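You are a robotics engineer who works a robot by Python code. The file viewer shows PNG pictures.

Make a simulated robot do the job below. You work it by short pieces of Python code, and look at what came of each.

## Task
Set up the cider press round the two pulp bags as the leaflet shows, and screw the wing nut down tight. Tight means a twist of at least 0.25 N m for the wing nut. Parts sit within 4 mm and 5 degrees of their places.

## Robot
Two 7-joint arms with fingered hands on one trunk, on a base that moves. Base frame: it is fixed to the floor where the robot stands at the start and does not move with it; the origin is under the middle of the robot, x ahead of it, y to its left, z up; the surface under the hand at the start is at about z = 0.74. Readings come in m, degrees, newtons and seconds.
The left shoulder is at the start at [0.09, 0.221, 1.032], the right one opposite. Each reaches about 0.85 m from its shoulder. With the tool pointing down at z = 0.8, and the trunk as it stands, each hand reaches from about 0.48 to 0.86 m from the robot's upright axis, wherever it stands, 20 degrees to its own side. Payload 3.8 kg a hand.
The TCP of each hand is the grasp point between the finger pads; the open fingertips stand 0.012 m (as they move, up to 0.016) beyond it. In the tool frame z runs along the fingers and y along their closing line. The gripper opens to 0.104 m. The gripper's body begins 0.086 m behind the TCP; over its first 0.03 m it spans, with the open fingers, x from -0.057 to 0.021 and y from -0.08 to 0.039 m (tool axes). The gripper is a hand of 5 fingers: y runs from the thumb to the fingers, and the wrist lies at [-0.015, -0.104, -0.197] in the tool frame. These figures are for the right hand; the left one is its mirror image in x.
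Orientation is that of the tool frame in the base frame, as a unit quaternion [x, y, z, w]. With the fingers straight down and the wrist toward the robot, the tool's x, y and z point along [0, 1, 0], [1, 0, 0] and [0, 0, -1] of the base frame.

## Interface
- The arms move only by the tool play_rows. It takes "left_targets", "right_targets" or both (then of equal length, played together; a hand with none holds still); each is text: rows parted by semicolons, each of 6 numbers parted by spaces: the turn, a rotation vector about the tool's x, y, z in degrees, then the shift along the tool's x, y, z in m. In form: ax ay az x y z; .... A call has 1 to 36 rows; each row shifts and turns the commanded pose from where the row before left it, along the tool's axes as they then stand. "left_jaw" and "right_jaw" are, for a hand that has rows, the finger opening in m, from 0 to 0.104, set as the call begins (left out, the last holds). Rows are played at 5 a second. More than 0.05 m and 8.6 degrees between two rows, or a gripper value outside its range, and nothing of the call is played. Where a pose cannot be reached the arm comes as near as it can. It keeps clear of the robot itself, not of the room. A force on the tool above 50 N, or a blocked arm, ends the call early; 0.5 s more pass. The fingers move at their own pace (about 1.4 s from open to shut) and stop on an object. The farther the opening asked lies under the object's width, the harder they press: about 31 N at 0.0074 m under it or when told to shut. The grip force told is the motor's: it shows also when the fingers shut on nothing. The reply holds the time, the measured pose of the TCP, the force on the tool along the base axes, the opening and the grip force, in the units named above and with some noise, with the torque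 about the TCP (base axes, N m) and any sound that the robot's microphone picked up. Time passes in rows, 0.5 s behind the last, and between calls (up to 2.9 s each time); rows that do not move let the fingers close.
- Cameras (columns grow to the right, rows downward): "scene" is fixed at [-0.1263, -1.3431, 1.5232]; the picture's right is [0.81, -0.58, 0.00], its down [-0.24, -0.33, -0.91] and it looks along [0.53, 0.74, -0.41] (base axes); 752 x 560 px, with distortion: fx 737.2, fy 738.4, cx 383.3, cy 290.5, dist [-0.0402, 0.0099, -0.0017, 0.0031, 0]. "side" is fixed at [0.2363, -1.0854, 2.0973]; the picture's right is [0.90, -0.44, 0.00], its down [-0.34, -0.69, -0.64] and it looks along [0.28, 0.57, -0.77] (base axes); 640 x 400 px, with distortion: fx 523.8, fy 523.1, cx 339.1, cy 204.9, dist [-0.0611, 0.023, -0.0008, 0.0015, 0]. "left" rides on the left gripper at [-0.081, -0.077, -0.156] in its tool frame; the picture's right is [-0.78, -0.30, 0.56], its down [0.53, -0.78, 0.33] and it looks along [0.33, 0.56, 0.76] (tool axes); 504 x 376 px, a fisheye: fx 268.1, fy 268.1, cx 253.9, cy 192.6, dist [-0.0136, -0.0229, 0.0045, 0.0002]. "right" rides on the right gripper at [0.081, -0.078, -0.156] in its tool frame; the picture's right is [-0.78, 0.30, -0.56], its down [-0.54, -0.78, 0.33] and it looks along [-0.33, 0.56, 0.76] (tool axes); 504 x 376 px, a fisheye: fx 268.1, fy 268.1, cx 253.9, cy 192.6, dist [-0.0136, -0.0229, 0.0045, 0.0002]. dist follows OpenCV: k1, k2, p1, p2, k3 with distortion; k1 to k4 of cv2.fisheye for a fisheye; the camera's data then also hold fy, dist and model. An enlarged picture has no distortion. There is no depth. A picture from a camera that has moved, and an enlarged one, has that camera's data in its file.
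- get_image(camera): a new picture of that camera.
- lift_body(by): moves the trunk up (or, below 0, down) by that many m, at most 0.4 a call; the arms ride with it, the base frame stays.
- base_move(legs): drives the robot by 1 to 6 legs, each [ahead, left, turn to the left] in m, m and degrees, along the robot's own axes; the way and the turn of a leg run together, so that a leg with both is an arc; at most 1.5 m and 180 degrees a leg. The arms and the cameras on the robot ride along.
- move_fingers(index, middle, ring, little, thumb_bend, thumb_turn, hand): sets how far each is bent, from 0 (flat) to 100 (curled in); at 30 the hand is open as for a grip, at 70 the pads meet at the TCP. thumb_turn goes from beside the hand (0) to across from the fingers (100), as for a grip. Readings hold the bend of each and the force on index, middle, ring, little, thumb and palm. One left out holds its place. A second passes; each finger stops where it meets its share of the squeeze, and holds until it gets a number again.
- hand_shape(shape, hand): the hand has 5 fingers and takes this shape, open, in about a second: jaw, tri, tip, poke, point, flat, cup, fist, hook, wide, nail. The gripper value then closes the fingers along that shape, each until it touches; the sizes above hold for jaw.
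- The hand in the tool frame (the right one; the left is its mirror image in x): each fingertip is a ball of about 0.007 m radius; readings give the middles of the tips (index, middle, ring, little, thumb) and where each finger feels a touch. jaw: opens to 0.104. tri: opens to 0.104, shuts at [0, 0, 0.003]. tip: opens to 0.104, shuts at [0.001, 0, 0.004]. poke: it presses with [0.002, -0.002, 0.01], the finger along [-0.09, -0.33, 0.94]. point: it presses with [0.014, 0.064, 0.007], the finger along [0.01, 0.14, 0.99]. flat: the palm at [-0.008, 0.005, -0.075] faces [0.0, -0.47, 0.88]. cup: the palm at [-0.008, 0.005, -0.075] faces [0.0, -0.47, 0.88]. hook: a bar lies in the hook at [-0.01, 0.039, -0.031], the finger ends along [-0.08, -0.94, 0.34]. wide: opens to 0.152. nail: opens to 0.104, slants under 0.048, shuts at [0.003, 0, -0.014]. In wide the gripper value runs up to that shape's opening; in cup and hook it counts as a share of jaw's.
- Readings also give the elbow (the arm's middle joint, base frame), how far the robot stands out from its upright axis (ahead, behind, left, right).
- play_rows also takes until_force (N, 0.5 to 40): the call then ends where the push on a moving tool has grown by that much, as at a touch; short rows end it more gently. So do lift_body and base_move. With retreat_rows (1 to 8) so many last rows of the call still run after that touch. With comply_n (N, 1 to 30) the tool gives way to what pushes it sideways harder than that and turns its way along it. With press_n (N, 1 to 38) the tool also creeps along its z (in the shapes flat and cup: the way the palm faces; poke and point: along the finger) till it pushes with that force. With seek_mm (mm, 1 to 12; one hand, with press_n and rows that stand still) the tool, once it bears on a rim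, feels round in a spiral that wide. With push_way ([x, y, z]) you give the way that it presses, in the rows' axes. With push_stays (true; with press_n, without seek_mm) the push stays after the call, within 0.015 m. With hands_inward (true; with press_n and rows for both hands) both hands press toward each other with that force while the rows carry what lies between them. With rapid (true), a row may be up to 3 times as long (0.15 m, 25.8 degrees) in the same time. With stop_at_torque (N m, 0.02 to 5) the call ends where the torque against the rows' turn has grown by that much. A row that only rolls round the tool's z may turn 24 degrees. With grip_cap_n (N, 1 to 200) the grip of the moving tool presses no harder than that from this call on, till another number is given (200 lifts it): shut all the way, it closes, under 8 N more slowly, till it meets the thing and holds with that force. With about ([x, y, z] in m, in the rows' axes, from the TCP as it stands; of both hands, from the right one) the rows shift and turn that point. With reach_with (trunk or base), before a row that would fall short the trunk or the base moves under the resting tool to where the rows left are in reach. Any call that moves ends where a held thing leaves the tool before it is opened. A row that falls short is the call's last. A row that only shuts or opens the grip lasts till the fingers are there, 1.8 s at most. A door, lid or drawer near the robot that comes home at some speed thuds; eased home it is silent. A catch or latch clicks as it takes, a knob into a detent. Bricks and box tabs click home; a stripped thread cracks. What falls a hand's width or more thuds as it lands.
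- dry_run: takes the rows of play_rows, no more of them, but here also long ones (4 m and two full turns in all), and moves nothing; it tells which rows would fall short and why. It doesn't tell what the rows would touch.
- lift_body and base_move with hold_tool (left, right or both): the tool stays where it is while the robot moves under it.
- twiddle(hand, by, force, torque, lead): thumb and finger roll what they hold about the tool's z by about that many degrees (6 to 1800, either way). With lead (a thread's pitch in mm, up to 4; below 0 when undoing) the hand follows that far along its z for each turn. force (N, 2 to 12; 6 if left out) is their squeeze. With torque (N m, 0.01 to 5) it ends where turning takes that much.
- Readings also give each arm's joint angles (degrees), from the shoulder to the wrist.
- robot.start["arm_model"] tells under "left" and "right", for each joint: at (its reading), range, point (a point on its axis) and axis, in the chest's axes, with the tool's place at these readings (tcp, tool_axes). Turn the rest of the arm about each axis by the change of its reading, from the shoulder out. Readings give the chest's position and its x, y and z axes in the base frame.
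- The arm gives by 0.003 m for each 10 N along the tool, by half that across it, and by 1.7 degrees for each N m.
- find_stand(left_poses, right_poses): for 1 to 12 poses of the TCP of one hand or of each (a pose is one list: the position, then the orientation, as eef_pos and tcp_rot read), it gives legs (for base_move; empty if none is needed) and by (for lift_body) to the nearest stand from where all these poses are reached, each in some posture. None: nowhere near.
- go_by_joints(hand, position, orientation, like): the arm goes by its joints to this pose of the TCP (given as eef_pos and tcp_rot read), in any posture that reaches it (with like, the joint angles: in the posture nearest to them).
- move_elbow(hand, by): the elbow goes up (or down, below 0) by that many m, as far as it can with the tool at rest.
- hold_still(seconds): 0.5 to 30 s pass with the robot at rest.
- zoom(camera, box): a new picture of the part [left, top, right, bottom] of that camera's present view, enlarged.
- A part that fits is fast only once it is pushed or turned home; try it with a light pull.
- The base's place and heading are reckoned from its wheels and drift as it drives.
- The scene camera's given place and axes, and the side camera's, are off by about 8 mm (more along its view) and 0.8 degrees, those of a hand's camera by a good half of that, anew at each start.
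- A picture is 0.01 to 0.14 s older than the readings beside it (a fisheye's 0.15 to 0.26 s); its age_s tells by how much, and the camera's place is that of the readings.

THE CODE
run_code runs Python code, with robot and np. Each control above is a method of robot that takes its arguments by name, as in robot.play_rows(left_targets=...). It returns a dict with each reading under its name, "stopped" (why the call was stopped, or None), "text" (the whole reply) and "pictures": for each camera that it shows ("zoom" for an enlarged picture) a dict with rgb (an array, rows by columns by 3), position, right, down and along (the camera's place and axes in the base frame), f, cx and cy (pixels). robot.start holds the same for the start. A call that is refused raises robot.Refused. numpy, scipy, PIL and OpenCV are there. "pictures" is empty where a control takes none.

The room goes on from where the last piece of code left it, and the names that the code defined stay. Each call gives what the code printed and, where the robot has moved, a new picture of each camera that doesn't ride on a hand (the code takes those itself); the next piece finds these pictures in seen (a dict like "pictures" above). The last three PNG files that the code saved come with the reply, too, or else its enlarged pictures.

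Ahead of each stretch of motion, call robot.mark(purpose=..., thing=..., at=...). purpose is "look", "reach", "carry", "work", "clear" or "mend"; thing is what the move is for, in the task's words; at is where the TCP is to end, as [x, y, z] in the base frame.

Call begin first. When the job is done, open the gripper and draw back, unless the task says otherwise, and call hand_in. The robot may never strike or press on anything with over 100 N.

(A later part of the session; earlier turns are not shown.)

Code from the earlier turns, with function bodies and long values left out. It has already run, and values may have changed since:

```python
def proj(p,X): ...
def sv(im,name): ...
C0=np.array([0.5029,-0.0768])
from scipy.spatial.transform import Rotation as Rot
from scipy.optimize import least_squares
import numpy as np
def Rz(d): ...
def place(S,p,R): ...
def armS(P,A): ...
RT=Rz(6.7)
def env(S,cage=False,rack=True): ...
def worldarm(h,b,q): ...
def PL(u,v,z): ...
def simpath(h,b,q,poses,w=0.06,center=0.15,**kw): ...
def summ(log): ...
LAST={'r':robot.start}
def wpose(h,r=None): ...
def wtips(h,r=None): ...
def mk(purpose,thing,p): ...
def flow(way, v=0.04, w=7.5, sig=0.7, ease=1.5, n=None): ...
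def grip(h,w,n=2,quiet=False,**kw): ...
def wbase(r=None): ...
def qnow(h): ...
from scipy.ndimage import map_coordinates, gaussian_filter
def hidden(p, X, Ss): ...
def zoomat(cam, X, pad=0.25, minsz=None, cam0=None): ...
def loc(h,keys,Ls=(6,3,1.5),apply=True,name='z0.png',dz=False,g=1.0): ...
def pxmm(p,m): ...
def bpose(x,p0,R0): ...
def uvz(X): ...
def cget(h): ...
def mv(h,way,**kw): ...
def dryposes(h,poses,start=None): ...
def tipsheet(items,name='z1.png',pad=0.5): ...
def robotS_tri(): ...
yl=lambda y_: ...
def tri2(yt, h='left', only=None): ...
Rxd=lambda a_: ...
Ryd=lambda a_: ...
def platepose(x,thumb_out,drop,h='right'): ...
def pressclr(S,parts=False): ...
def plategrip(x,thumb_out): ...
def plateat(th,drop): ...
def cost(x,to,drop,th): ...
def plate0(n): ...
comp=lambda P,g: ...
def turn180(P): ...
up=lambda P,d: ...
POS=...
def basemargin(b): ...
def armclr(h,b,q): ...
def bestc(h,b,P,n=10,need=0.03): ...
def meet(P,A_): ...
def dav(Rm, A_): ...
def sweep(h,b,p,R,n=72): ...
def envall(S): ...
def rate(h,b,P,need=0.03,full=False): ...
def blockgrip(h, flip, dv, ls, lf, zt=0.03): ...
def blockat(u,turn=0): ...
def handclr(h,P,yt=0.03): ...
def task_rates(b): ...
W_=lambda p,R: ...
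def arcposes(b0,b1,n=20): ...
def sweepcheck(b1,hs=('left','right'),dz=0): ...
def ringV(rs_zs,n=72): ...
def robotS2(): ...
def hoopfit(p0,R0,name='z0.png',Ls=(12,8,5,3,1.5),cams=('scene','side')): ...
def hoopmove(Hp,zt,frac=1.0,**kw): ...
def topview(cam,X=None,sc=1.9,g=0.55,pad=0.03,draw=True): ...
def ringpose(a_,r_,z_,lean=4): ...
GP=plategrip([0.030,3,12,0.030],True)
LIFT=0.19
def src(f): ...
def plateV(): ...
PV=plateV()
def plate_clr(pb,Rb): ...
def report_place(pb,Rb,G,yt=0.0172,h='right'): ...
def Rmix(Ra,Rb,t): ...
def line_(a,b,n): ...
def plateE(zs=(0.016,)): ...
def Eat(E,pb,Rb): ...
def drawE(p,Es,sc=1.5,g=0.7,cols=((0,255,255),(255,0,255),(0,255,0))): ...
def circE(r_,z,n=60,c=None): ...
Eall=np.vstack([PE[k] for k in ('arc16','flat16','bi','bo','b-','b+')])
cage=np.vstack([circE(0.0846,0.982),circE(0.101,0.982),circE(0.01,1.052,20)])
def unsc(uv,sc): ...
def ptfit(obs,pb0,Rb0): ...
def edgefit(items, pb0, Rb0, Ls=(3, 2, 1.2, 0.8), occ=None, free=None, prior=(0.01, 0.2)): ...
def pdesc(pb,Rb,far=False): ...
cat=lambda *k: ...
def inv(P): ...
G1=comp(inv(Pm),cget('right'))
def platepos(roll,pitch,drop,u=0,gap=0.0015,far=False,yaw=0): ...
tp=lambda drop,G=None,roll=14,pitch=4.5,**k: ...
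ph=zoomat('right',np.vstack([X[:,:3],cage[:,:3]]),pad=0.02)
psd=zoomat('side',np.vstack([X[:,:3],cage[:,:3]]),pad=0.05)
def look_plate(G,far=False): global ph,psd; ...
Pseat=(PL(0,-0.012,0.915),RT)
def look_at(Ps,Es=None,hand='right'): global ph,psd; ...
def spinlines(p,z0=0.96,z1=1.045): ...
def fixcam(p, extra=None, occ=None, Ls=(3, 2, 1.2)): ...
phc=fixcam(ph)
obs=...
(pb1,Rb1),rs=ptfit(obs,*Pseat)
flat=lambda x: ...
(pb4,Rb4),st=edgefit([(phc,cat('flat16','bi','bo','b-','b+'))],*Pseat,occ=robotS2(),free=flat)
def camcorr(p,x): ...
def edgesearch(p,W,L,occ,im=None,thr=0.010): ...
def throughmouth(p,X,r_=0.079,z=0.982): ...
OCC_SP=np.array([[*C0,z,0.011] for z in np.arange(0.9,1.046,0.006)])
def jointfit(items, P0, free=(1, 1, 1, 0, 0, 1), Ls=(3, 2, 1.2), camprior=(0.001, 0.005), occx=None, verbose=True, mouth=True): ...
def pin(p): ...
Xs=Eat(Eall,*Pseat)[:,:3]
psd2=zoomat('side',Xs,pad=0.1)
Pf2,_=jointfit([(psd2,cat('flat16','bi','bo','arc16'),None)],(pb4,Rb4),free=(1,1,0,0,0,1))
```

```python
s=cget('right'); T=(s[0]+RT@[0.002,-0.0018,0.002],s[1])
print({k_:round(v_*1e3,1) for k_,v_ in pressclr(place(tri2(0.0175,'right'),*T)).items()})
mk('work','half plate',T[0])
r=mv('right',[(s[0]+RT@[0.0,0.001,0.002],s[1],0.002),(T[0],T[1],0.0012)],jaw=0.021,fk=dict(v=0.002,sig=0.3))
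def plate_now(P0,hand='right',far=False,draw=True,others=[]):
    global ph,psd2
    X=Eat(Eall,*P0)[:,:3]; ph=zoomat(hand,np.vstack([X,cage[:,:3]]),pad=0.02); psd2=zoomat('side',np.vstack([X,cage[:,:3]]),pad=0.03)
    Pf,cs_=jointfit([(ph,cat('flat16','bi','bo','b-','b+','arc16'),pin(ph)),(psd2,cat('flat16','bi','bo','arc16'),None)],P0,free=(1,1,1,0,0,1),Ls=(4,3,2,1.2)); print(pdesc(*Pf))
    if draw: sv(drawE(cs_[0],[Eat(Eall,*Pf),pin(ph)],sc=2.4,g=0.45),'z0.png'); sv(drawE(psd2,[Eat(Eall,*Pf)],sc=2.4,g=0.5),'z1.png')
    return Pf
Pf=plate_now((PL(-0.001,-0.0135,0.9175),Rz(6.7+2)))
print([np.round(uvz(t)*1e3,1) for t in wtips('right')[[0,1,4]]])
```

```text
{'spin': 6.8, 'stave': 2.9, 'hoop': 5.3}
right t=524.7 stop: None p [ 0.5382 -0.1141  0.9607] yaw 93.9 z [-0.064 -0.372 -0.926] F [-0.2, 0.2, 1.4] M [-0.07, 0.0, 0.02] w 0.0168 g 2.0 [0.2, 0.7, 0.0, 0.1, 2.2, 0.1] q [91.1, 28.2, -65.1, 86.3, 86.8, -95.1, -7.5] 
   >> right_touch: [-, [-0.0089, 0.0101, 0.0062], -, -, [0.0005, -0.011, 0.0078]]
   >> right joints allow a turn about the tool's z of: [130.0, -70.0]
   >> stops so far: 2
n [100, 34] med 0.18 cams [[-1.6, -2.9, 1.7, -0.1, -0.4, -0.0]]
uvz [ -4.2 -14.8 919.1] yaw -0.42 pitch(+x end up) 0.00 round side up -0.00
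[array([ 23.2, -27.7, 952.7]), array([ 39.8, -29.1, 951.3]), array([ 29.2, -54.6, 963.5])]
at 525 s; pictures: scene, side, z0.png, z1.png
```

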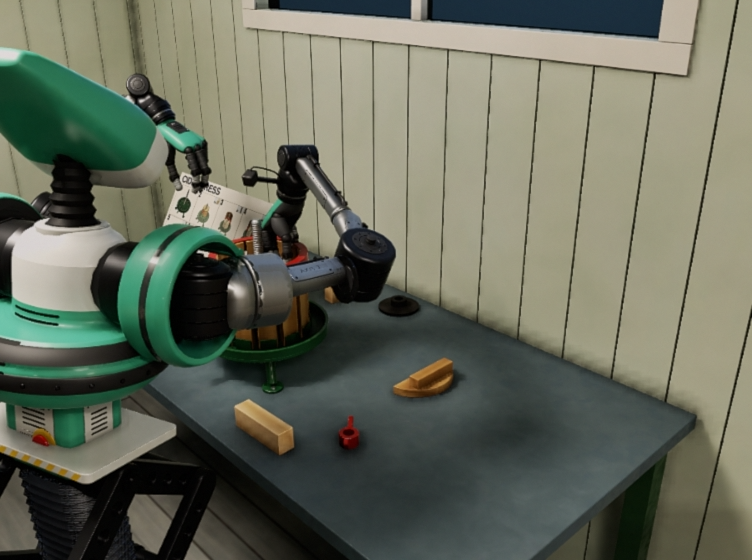

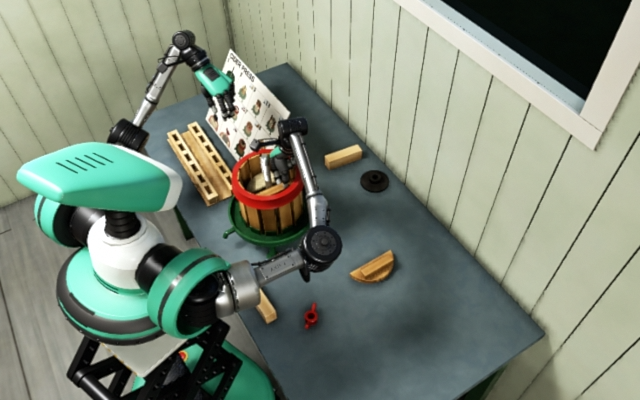

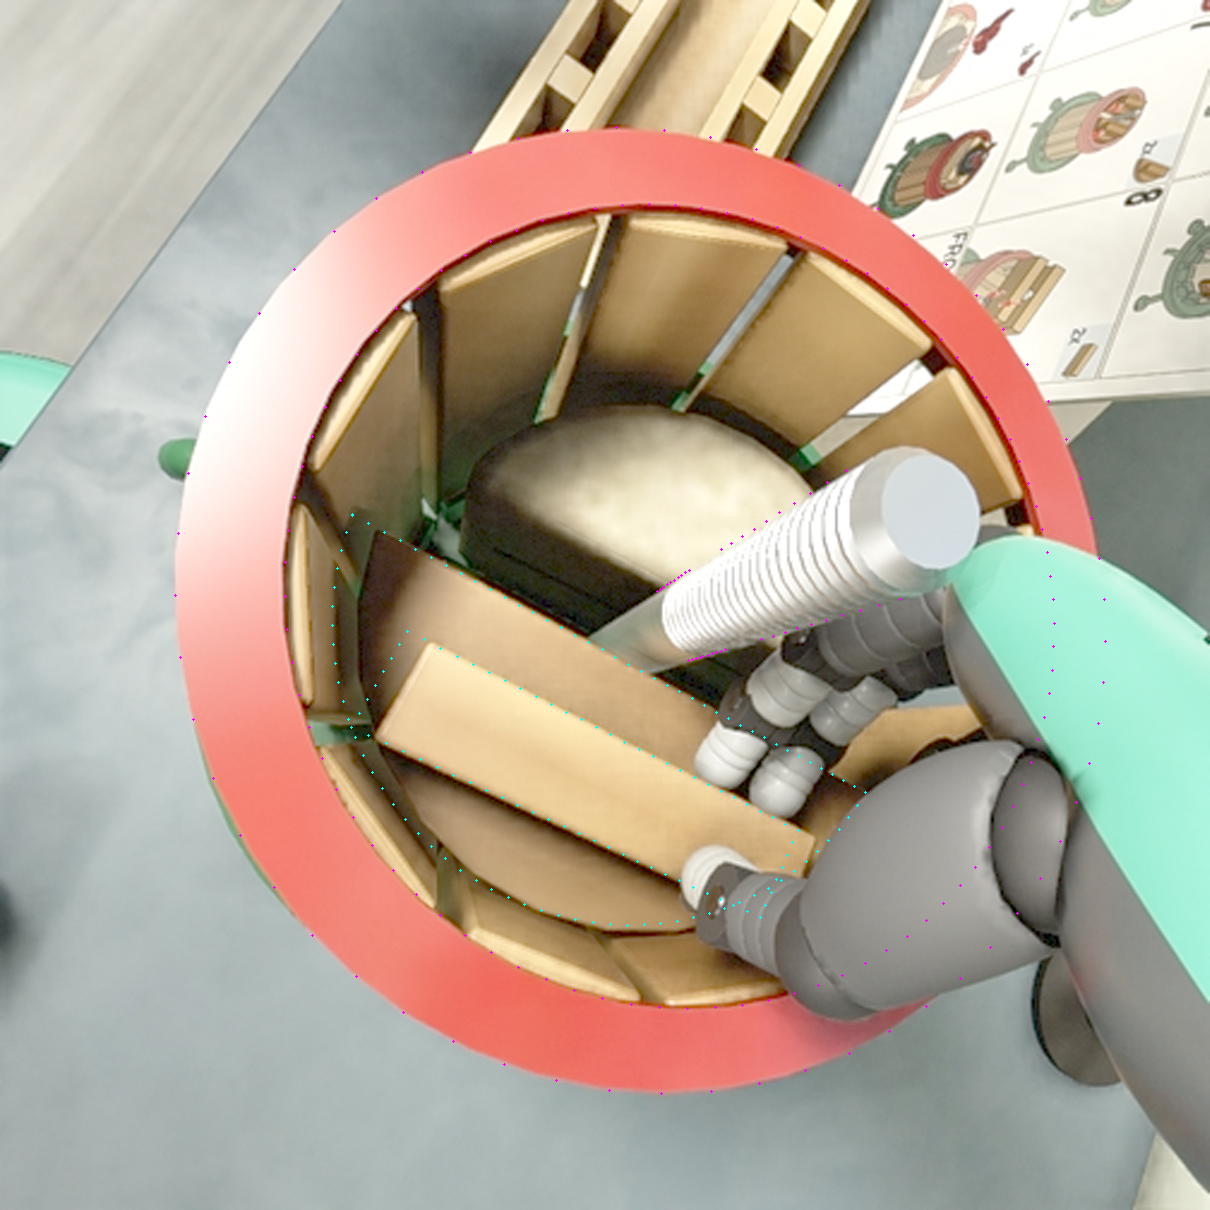

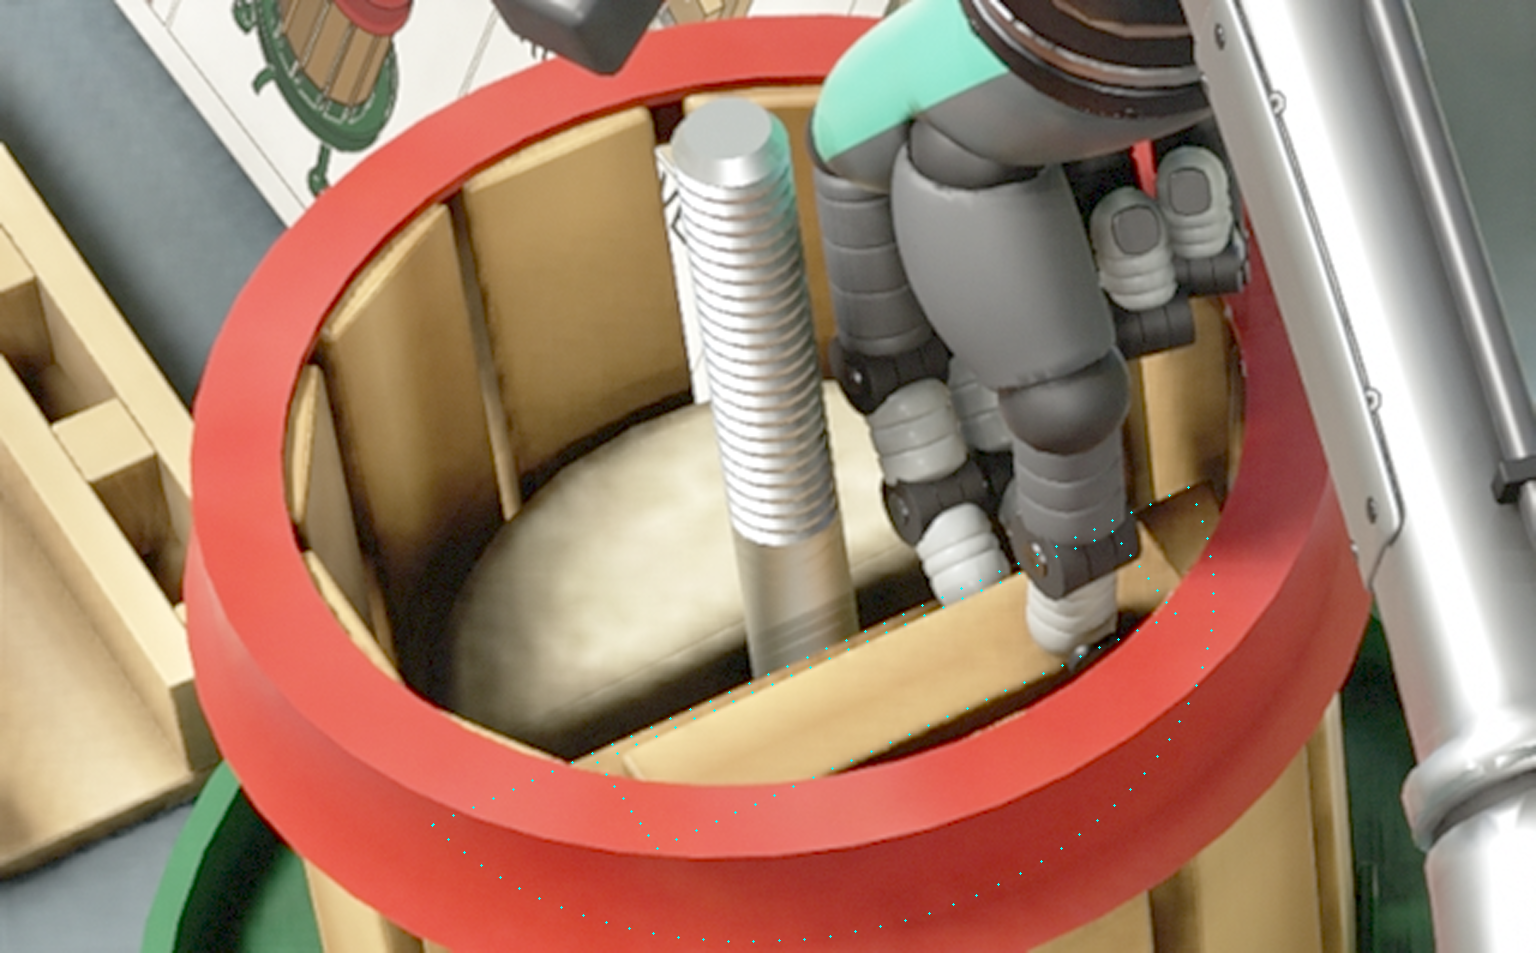

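```python
Pf=plate_now((PL(0.001,-0.014,0.918),Rz(6.7-0.5)))
gP2=comp(plate0('P2'),GP); print(gP2[0], POS['P2'][0])
s=cget('right')
way=[(s[0]+RT@[0,0.001,0.012],s[1],0.006),(s[0]+RT@[0.002,-0.001,0.05],s[1],0.02),(s[0]+RT@[0.03,-0.03,0.075],s[1]),(s[0]+RT@[0.12,-0.13,0.04],Rmix(s[1],gP2[1],0.6)),(up(gP2,0.09)[0],gP2[1])]
ps_=flow([s]+way,v=0.04)
for P in ps_: print(np.round(P[0],3),{k_:round(v_*1e3,1) for k_,v_ in pressclr(place(tri2(0.026,'right'),*P)).items()})
print(summ(simpath('right',wbase(),np.radians(LAST['r']['right_joint angles']),ps_)),dryposes('right',ps_+[gP2]))
```

```text
n [114, 33] med 0.17 cams [[-0.2, -1.6, 2.6, -0.5, -0.0, -0.0]]
uvz [  1.2 -14.7 918.7] yaw -0.57 pitch(+x end up) 0.00 round side up -0.00
[ 0.7431 -0.3747  0.7729] [ 0.7431 -0.3747  0.7724]
[ 0.538 -0.113  0.962] {'spin': 6.1, 'stave': -1.4, 'hoop': 1.1}
[ 0.538 -0.113  0.968] {'spin': 6.1, 'stave': 0.2, 'hoop': 2.7}
[ 0.538 -0.113  0.978] {'spin': 6.4, 'stave': 3.0, 'hoop': 4.9}
[ 0.54  -0.114  0.994] {'spin': 8.3, 'stave': 15.7, 'hoop': 13.8}
[ 0.549 -0.122  1.013] {'spin': 17.9, 'stave': 22.8, 'hoop': 23.9}
[ 0.57  -0.139  1.026] {'spin': 41.1, 'stave': 25.8, 'hoop': 22.3}
[ 0.597 -0.163  1.025] {'spin': 73.6, 'stave': 27.5, 'hoop': 22.7}
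[ 0.625 -0.187  1.016] {'spin': 107.9, 'stave': 44.3, 'hoop': 33.1}
[ 0.652 -0.212  1.006] {'spin': 142.0, 'stave': 71.2, 'hoop': 60.0}
[ 0.674 -0.237  0.99 ] {'spin': 172.8, 'stave': 98.4, 'hoop': 87.1}
[ 0.689 -0.263  0.968] {'spin': 200.4, 'stave': 121.3, 'hoop': 110.2}
[ 0.702 -0.289  0.943] {'spin': 227.4, 'stave': 144.5, 'hoop': 133.6}
[ 0.714 -0.315  0.918] {'spin': 255.0, 'stave': 168.9, 'hoop': 158.2}
[ 0.727 -0.342  0.894] {'spin': 283.0, 'stave': 196.8, 'hoop': 186.0}
[ 0.739 -0.366  0.871] {'spin': 309.0, 'stave': 223.1, 'hoop': 212.1}
[ 0.743 -0.375  0.863] {'spin': 318.6, 'stave': 232.8, 'hoop': 222.0}
err 0.000 marg 15 clear spindle 0.110 @0/16 end [ 81.  54. -61.  60.  98. -88. -66.] (17, ['every row is in reach'])
at 525 s; pictures: scene, side, z0.png, z1.png
```

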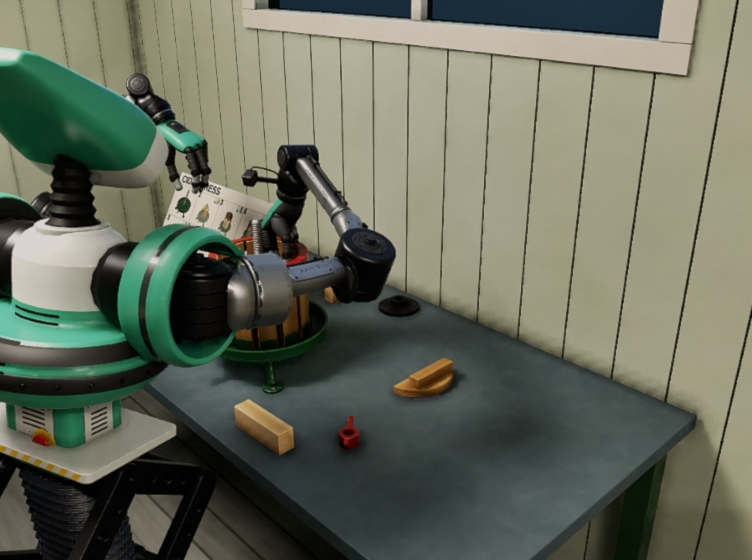

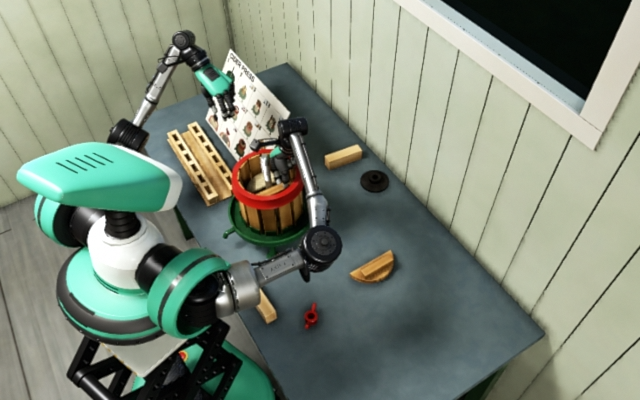

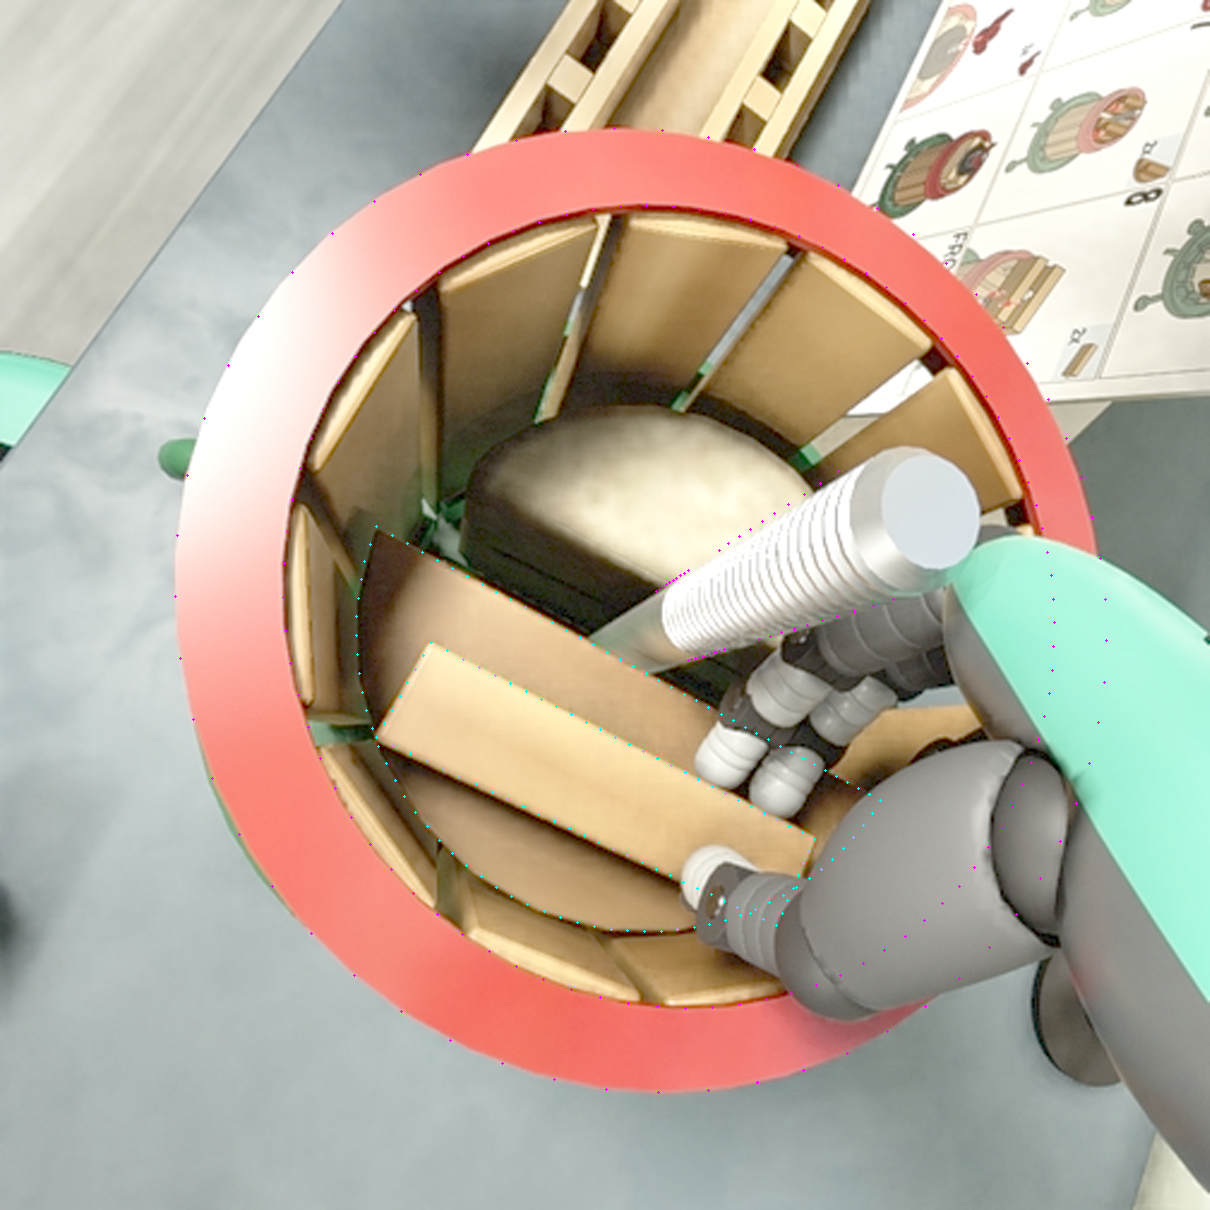

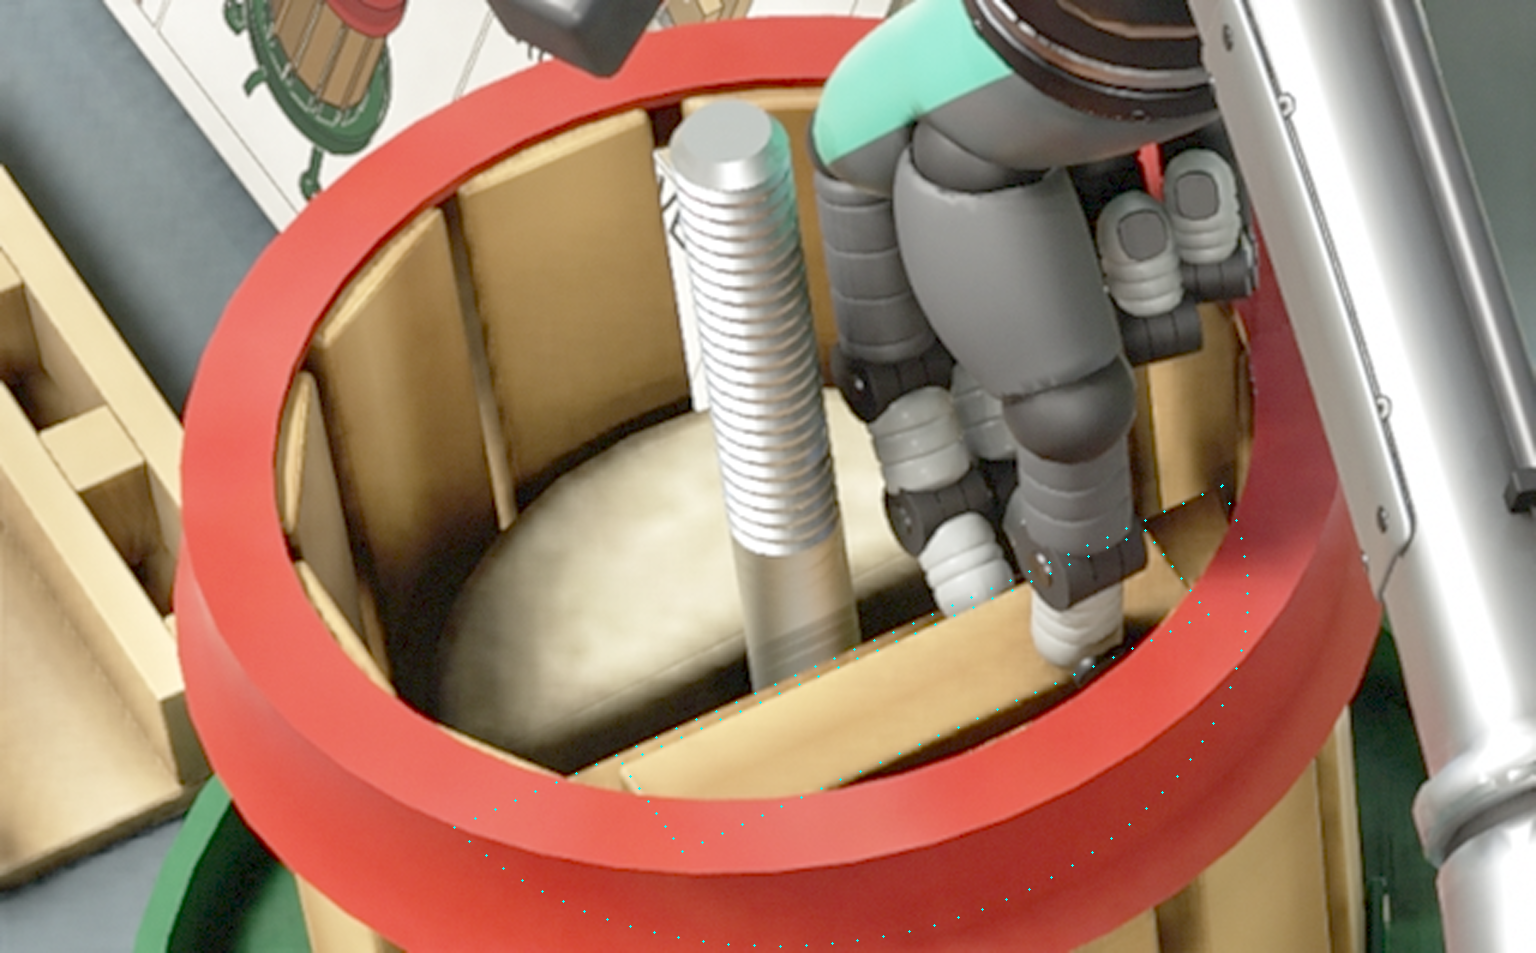

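```python
PLATE1=(PL(0.001,-0.014,0.917),Rz(6.7-0.5))
way=[(s[0]+RT@[0,0.001,0.012],s[1],0.006),(s[0]+RT@[0.002,-0.001,0.05],s[1],0.02),(s[0]+RT@[0.03,-0.03,0.08],s[1]),(s[0]+RT@[0.12,-0.13,0.045],Rmix(s[1],gP2[1],0.6)),(up(gP2,0.08)[0],gP2[1])]
mk('reach','half plate',gP2[0])
r=mv('right',way,jaw=0.025,fk=dict(v=0.04))
x=loc('right',['P2','nut'],apply=False)
x=loc('right',['P2'],apply=False,name=None)
psd2=zoomat('side',np.vstack([Eat(Eall,*PLATE1)[:,:3],cage[:,:3]]),pad=0.03); sv(drawE(psd2,[Eat(Eall,*PLATE1),cage],sc=2.4,g=0.6),'z1.png')
```

```text
right t=528.4 stop: None p [ 0.7428 -0.3738  0.8531] yaw 98.4 z [-0.023 -0.218 -0.976] F [-0.2, -0.2, 0.3] M [0.01, 0.0, 0.02] w 0.0256 g 0.1 [0.0, 0.1, 0.0, 0.0, 0.0, 0.1] q [76.6, 52.1, -54.9, 59.0, 93.4, -88.9, -66.9] 
   >> right joints allow a turn about the tool's z of: [210.0, -30.0]
   >> stops so far: 2
drift mm [-1.02  0.71] deg 0.141 [] (106, 0.1355117638685535, 0.9433962264150944)
drift mm [0.59 0.92] deg 0.089 [] (92, 0.11143426923824087, 0.9891304347826086)
at 528 s; pictures: scene, side, z0.png, z1.png
```

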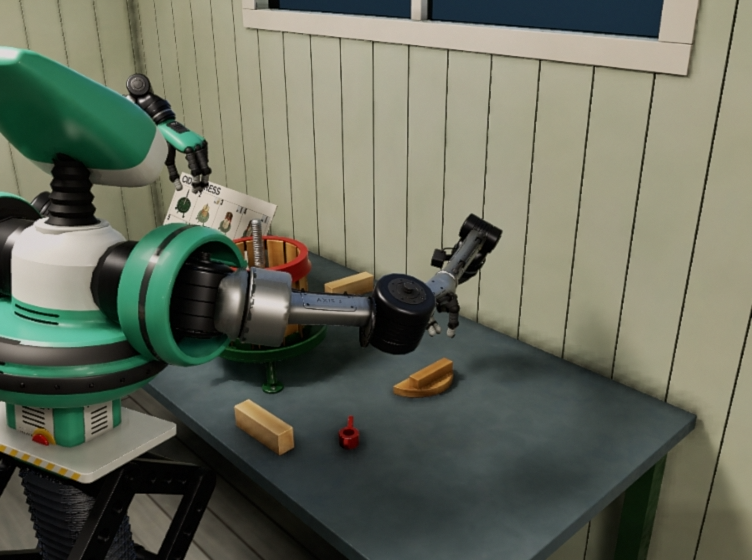

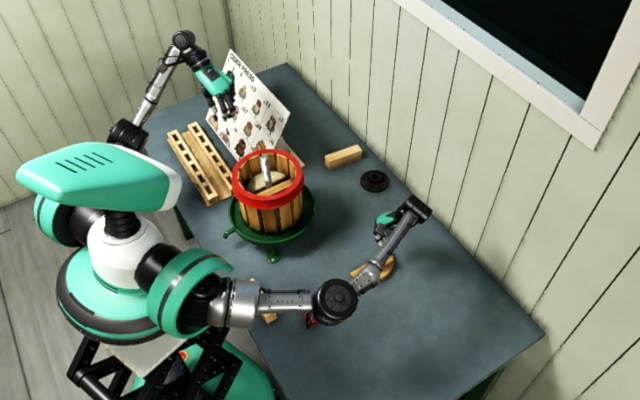

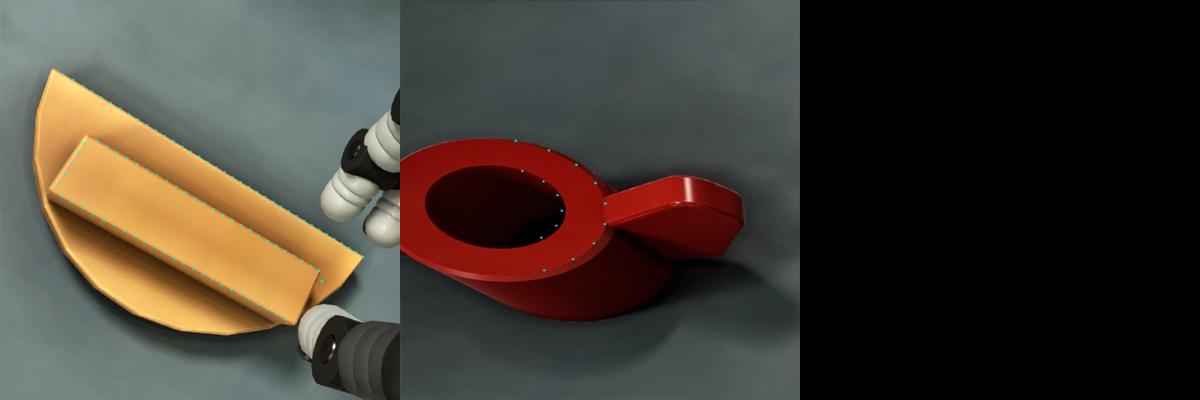

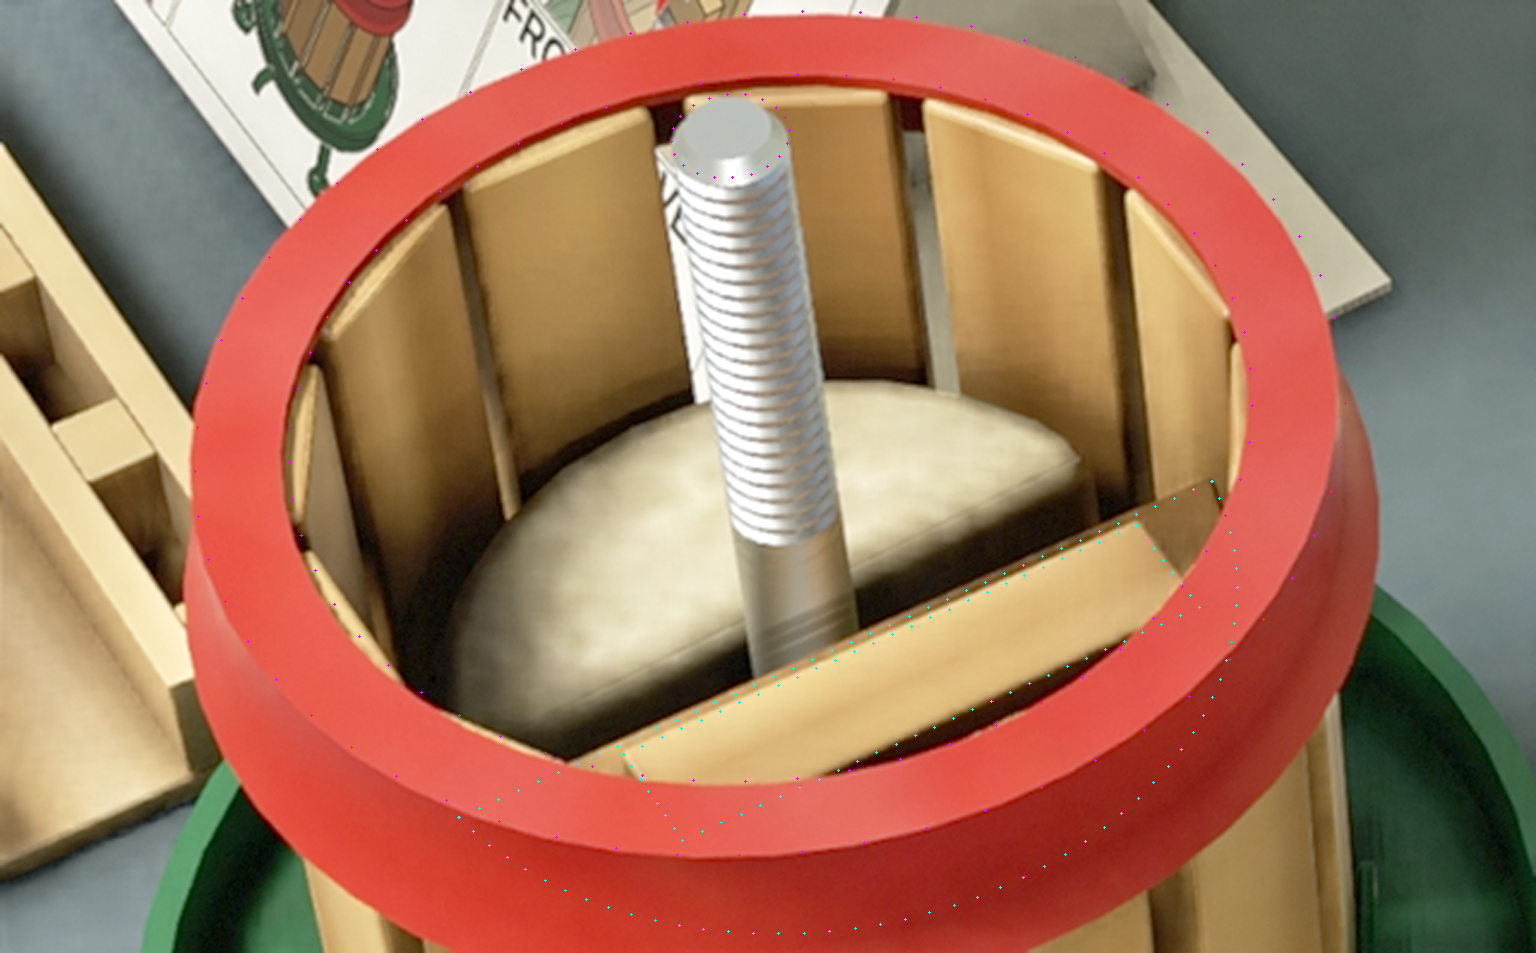

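```python
g2=(gP2[0]+[-0.0005,-0.0005,0],gP2[1])
r=mv('right',[(up(g2,0.03)[0],g2[1],0.012),(g2[0],g2[1],0.006)],jaw=0.038,fk=dict(v=0.018))
print((wtips('right')[[0,1,4]]-plate0('P2')[0])@plate0('P2')[1])
ff=r['right_finger forces']
if max(ff)<3 and not r['stopped']:
    g1=up(g2,-0.0015)
    r=mv('right',[(g1[0],g1[1],0.0005)],jaw=0.0,grip_cap_n=20,hold=2)
    print((wtips('right')[[0,1,4]]-plate0('P2')[0])@plate0('P2')[1])
tipsheet([('scene','right',[0,1,4]),('right','right',[0,1,4])],pad=1.0)
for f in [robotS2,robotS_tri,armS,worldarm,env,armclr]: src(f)
```

```text
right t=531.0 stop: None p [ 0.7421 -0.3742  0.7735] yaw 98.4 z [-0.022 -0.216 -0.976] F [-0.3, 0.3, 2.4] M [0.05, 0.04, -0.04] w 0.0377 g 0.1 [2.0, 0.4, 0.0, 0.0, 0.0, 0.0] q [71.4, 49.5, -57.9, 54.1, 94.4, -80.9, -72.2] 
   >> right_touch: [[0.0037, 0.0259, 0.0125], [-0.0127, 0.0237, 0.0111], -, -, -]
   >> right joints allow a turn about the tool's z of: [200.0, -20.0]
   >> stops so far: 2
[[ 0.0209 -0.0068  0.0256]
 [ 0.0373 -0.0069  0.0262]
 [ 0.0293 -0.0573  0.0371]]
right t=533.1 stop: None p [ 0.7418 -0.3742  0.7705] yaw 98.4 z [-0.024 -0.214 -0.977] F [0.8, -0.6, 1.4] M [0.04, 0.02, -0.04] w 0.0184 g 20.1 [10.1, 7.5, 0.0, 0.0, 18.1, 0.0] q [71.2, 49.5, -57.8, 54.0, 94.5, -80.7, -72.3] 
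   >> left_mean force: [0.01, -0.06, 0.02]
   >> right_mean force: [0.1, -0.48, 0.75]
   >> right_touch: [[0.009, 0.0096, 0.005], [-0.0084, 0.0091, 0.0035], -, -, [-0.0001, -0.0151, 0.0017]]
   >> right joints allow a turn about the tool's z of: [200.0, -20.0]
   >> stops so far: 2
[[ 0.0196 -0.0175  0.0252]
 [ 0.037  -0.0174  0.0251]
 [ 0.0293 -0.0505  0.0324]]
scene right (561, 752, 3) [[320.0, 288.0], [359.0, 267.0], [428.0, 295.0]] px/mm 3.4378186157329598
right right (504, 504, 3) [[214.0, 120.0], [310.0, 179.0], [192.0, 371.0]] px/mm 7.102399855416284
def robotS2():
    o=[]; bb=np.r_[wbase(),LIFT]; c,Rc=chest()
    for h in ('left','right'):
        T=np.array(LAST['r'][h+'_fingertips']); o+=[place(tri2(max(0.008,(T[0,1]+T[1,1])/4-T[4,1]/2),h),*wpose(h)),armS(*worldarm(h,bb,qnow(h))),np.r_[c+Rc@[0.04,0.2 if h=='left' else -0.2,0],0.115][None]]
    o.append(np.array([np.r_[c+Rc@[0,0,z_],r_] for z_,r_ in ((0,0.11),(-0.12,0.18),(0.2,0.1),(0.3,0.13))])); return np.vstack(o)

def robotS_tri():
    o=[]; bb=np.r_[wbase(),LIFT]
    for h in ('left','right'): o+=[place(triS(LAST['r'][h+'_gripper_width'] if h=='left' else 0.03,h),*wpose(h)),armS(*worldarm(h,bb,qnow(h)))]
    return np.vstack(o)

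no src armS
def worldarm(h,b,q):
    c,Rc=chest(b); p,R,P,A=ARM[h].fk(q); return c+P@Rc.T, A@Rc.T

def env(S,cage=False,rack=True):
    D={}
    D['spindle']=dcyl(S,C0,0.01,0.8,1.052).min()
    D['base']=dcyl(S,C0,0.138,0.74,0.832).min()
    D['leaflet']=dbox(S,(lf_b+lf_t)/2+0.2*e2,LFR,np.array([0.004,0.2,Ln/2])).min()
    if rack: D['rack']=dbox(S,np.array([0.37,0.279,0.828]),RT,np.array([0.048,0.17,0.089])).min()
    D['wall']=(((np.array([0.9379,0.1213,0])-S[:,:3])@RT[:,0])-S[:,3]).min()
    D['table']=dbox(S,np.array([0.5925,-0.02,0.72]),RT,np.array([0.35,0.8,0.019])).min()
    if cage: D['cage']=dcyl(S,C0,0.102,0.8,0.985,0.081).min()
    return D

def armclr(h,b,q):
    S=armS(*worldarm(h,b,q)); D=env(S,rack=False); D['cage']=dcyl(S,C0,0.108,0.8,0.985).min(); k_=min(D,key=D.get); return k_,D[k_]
at 533 s; pictures: scene, side, z1.png
```

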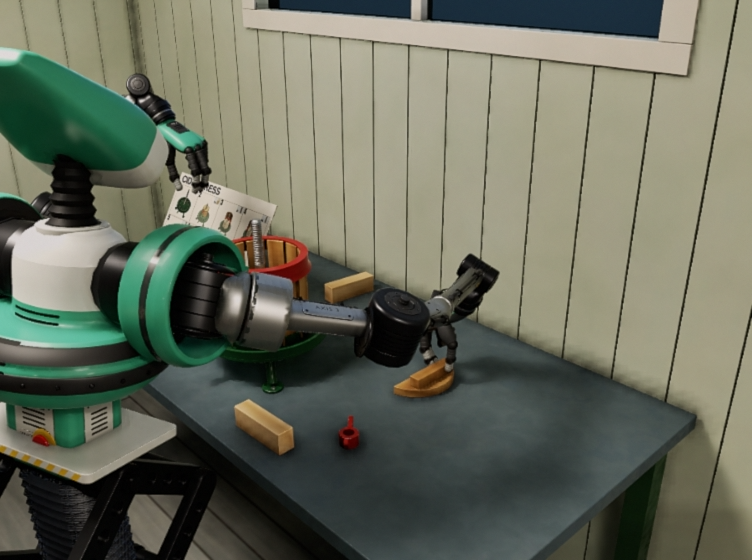

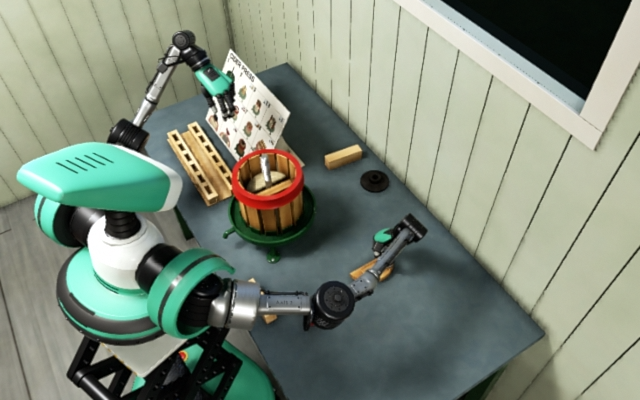

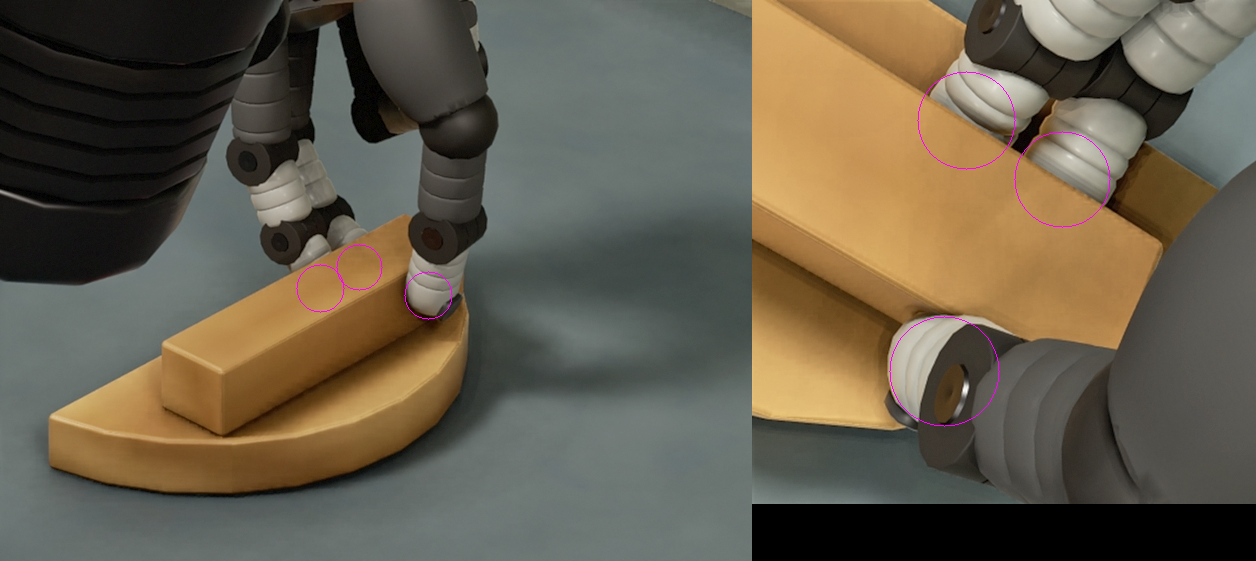

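```python
G2=(G1[0]+[-0.002,0,0],G1[1])
hov=comp(platepos(14,4.5,0.09,gap=0.007,far=True),G2); print(np.round(hov[0],4),np.round(hov[1][:,2],2))
s=cget('right')
def yawof(R): return np.degrees(np.arctan2(R[1,1],R[0,1]))
print(yawof(s[1]),yawof(hov[1]))
Rl=Rz(180)@hov[1]
def Rturn(t): return Rz(-180*t)@Rmix(s[1],Rl,t)
way=[(s[0]+[0,0,0.03],s[1],0.012),(s[0]+[-0.02,0.01,0.16],Rturn(0.15)),(np.array([0.66,-0.26,1.07]),Rturn(0.45)),(np.array([0.56,-0.13,1.135]),Rturn(0.8)),(hov[0]+RT@[0.005,0.012,0.075],hov[1]),(hov[0]+RT@[0,0.005,0.02],hov[1],0.015),hov]
ps_=flow([s]+way,v=0.04); print(len(ps_))
LH=np.vstack([place(tri2(0.025,'left'),*wpose('left')),armS(*worldarm('left',np.r_[wbase(),LIFT],qnow('left')))])
def sclr(A,B): return (np.linalg.norm(A[:,None,:3]-B[None,:,:3],axis=2)-A[:,None,3]-B[None,:,3]).min()
log=simpath('right',wbase(),np.radians(LAST['r']['right_joint angles']),ps_); print(summ(log))
for P,l_ in zip(ps_,log):
    pb,Rb=comp(P,inv(G2)); Hs=place(tri2(0.017,'right'),*P); X=PV@Rb.T+pb; Xs=np.c_[X,np.zeros(len(X))]
    print(np.round(P[0],3),{k_:round(v_,3) for k_,v_ in plate_clr(pb,Rb).items()},round(min(pressclr(Hs).values()),3),'left',round(sclr(np.vstack([Hs,Xs,armS(*worldarm('right',np.r_[wbase(),LIFT],l_[4]))]),LH),3),'leaf',round(env(Xs,rack=False)['leaflet'],3),l_[2],round(l_[3],3),round(l_[1]))
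print(dryposes('right',ps_+[comp(platepos(14,4.5,0,far=True),G2)]))
```

```text
[ 0.4709 -0.036   1.0518] [ 0.06  0.37 -0.93]
98.45653890856673 -86.37250250846239
33
err 0.000 marg 0 clear wall 0.180 @1/33 end [ 147.   -2. -124.   73.  139.  -94.  172.]
[ 0.743 -0.375  0.775] {'spin': 0.307, 'stave': 0.221, 'hoop': 0.295} 0.233 left 0.322 leaf 0.474 wall 0.181 34
[ 0.743 -0.375  0.787] {'spin': 0.307, 'stave': 0.221, 'hoop': 0.287} 0.233 left 0.322 leaf 0.473 wall 0.18 33
[ 0.742 -0.375  0.802] {'spin': 0.305, 'stave': 0.218, 'hoop': 0.275} 0.232 left 0.322 leaf 0.47 wall 0.182 32
[ 0.738 -0.373  0.829] {'spin': 0.294, 'stave': 0.208, 'hoop': 0.25} 0.225 left 0.322 leaf 0.458 wall 0.188 31
[ 0.733 -0.371  0.863] {'spin': 0.28, 'stave': 0.193, 'hoop': 0.218} 0.218 left 0.322 leaf 0.443 wall 0.199 31
[ 0.728 -0.368  0.897] {'spin': 0.266, 'stave': 0.179, 'hoop': 0.189} 0.216 left 0.322 leaf 0.427 wall 0.211 30
[ 0.722 -0.362  0.928] {'spin': 0.25, 'stave': 0.164, 'hoop': 0.163} 0.213 left 0.322 leaf 0.41 wall 0.222 29
[ 0.714 -0.35   0.95 ] {'spin': 0.231, 'stave': 0.146, 'hoop': 0.138} 0.207 left 0.322 leaf 0.388 wall 0.235 28
[ 0.705 -0.336  0.969] {'spin': 0.212, 'stave': 0.128, 'hoop': 0.116} 0.197 left 0.322 leaf 0.365 wall 0.247 27
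[ 0.697 -0.322  0.988] {'spin': 0.196, 'stave': 0.111, 'hoop': 0.099} 0.186 left 0.322 leaf 0.344 table 0.259 25
[ 0.689 -0.308  1.007] {'spin': 0.183, 'stave': 0.096, 'hoop': 0.086} 0.173 left 0.322 leaf 0.324 table 0.266 22
[ 0.68  -0.294  1.025] {'spin': 0.172, 'stave': 0.087, 'hoop': 0.076} 0.162 left 0.322 leaf 0.305 table 0.273 19
[ 0.672 -0.28   1.044] {'spin': 0.163, 'stave': 0.08, 'hoop': 0.068} 0.154 left 0.311 leaf 0.289 table 0.282 15
[ 0.663 -0.266  1.061] {'spin': 0.153, 'stave': 0.078, 'hoop': 0.067} 0.148 left 0.296 leaf 0.274 spindle 0.286 12
[ 0.653 -0.251  1.074] {'spin': 0.142, 'stave': 0.078, 'hoop': 0.068} 0.14 left 0.281 leaf 0.261 spindle 0.278 8
[ 0.642 -0.236  1.082] {'spin': 0.13, 'stave': 0.078, 'hoop': 0.069} 0.131 left 0.266 leaf 0.248 spindle 0.269 5
[ 0.63  -0.221  1.09 ] {'spin': 0.117, 'stave': 0.081, 'hoop': 0.073} 0.124 left 0.254 leaf 0.237 spindle 0.262 2
[ 0.618 -0.206  1.097] {'spin': 0.105, 'stave': 0.085, 'hoop': 0.078} 0.121 left 0.24 leaf 0.228 spindle 0.256 0
[ 0.607 -0.191  1.105] {'spin': 0.094, 'stave': 0.091, 'hoop': 0.085} 0.119 left 0.226 leaf 0.22 spindle 0.252 0
[ 0.595 -0.176  1.112] {'spin': 0.084, 'stave': 0.097, 'hoop': 0.092} 0.118 left 0.211 leaf 0.214 spindle 0.251 0
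[ 0.584 -0.161  1.12 ] {'spin': 0.075, 'stave': 0.104, 'hoop': 0.099} 0.106 left 0.197 leaf 0.209 spindle 0.252 0
[ 0.572 -0.146  1.127] {'spin': 0.069, 'stave': 0.11, 'hoop': 0.104} 0.097 left 0.182 leaf 0.205 spindle 0.255 0
[ 0.559 -0.129  1.132] {'spin': 0.063, 'stave': 0.112, 'hoop': 0.107} 0.09 left 0.165 leaf 0.2 spindle 0.258 0
[ 0.544 -0.11   1.133] {'spin': 0.056, 'stave': 0.111, 'hoop': 0.106} 0.081 left 0.144 leaf 0.192 spindle 0.258 0
[ 0.527 -0.088  1.132] {'spin': 0.052, 'stave': 0.108, 'hoop': 0.103} 0.067 left 0.121 leaf 0.184 spindle 0.258 0
[ 0.509 -0.067  1.13 ] {'spin': 0.04, 'stave': 0.105, 'hoop': 0.101} 0.06 left 0.098 leaf 0.177 spindle 0.254 0
[ 0.492 -0.046  1.128] {'spin': 0.036, 'stave': 0.102, 'hoop': 0.098} 0.059 left 0.076 leaf 0.173 spindle 0.251 0
[ 0.479 -0.03   1.123] {'spin': 0.035, 'stave': 0.097, 'hoop': 0.093} 0.059 left 0.06 leaf 0.17 spindle 0.248 0
[ 0.474 -0.026  1.112] {'spin': 0.028, 'stave': 0.085, 'hoop': 0.082} 0.052 left 0.058 leaf 0.167 spindle 0.249 0
[ 0.472 -0.028  1.097] {'spin': 0.02, 'stave': 0.071, 'hoop': 0.067} 0.04 left 0.059 leaf 0.163 spindle 0.24 0
[ 0.471 -0.03   1.082] {'spin': 0.014, 'stave': 0.055, 'hoop': 0.052} 0.027 left 0.064 leaf 0.159 spindle 0.224 0
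[ 0.471 -0.034  1.061] {'spin': 0.009, 'stave': 0.035, 'hoop': 0.031} 0.012 left 0.069 leaf 0.155 spindle 0.203 0
[ 0.471 -0.036  1.052] {'spin': 0.007, 'stave': 0.026, 'hoop': 0.023} 0.008 left 0.068 leaf 0.153 spindle 0.194 0
(34, ['every row is in reach'])
at 533 s; pictures: scene, side
```

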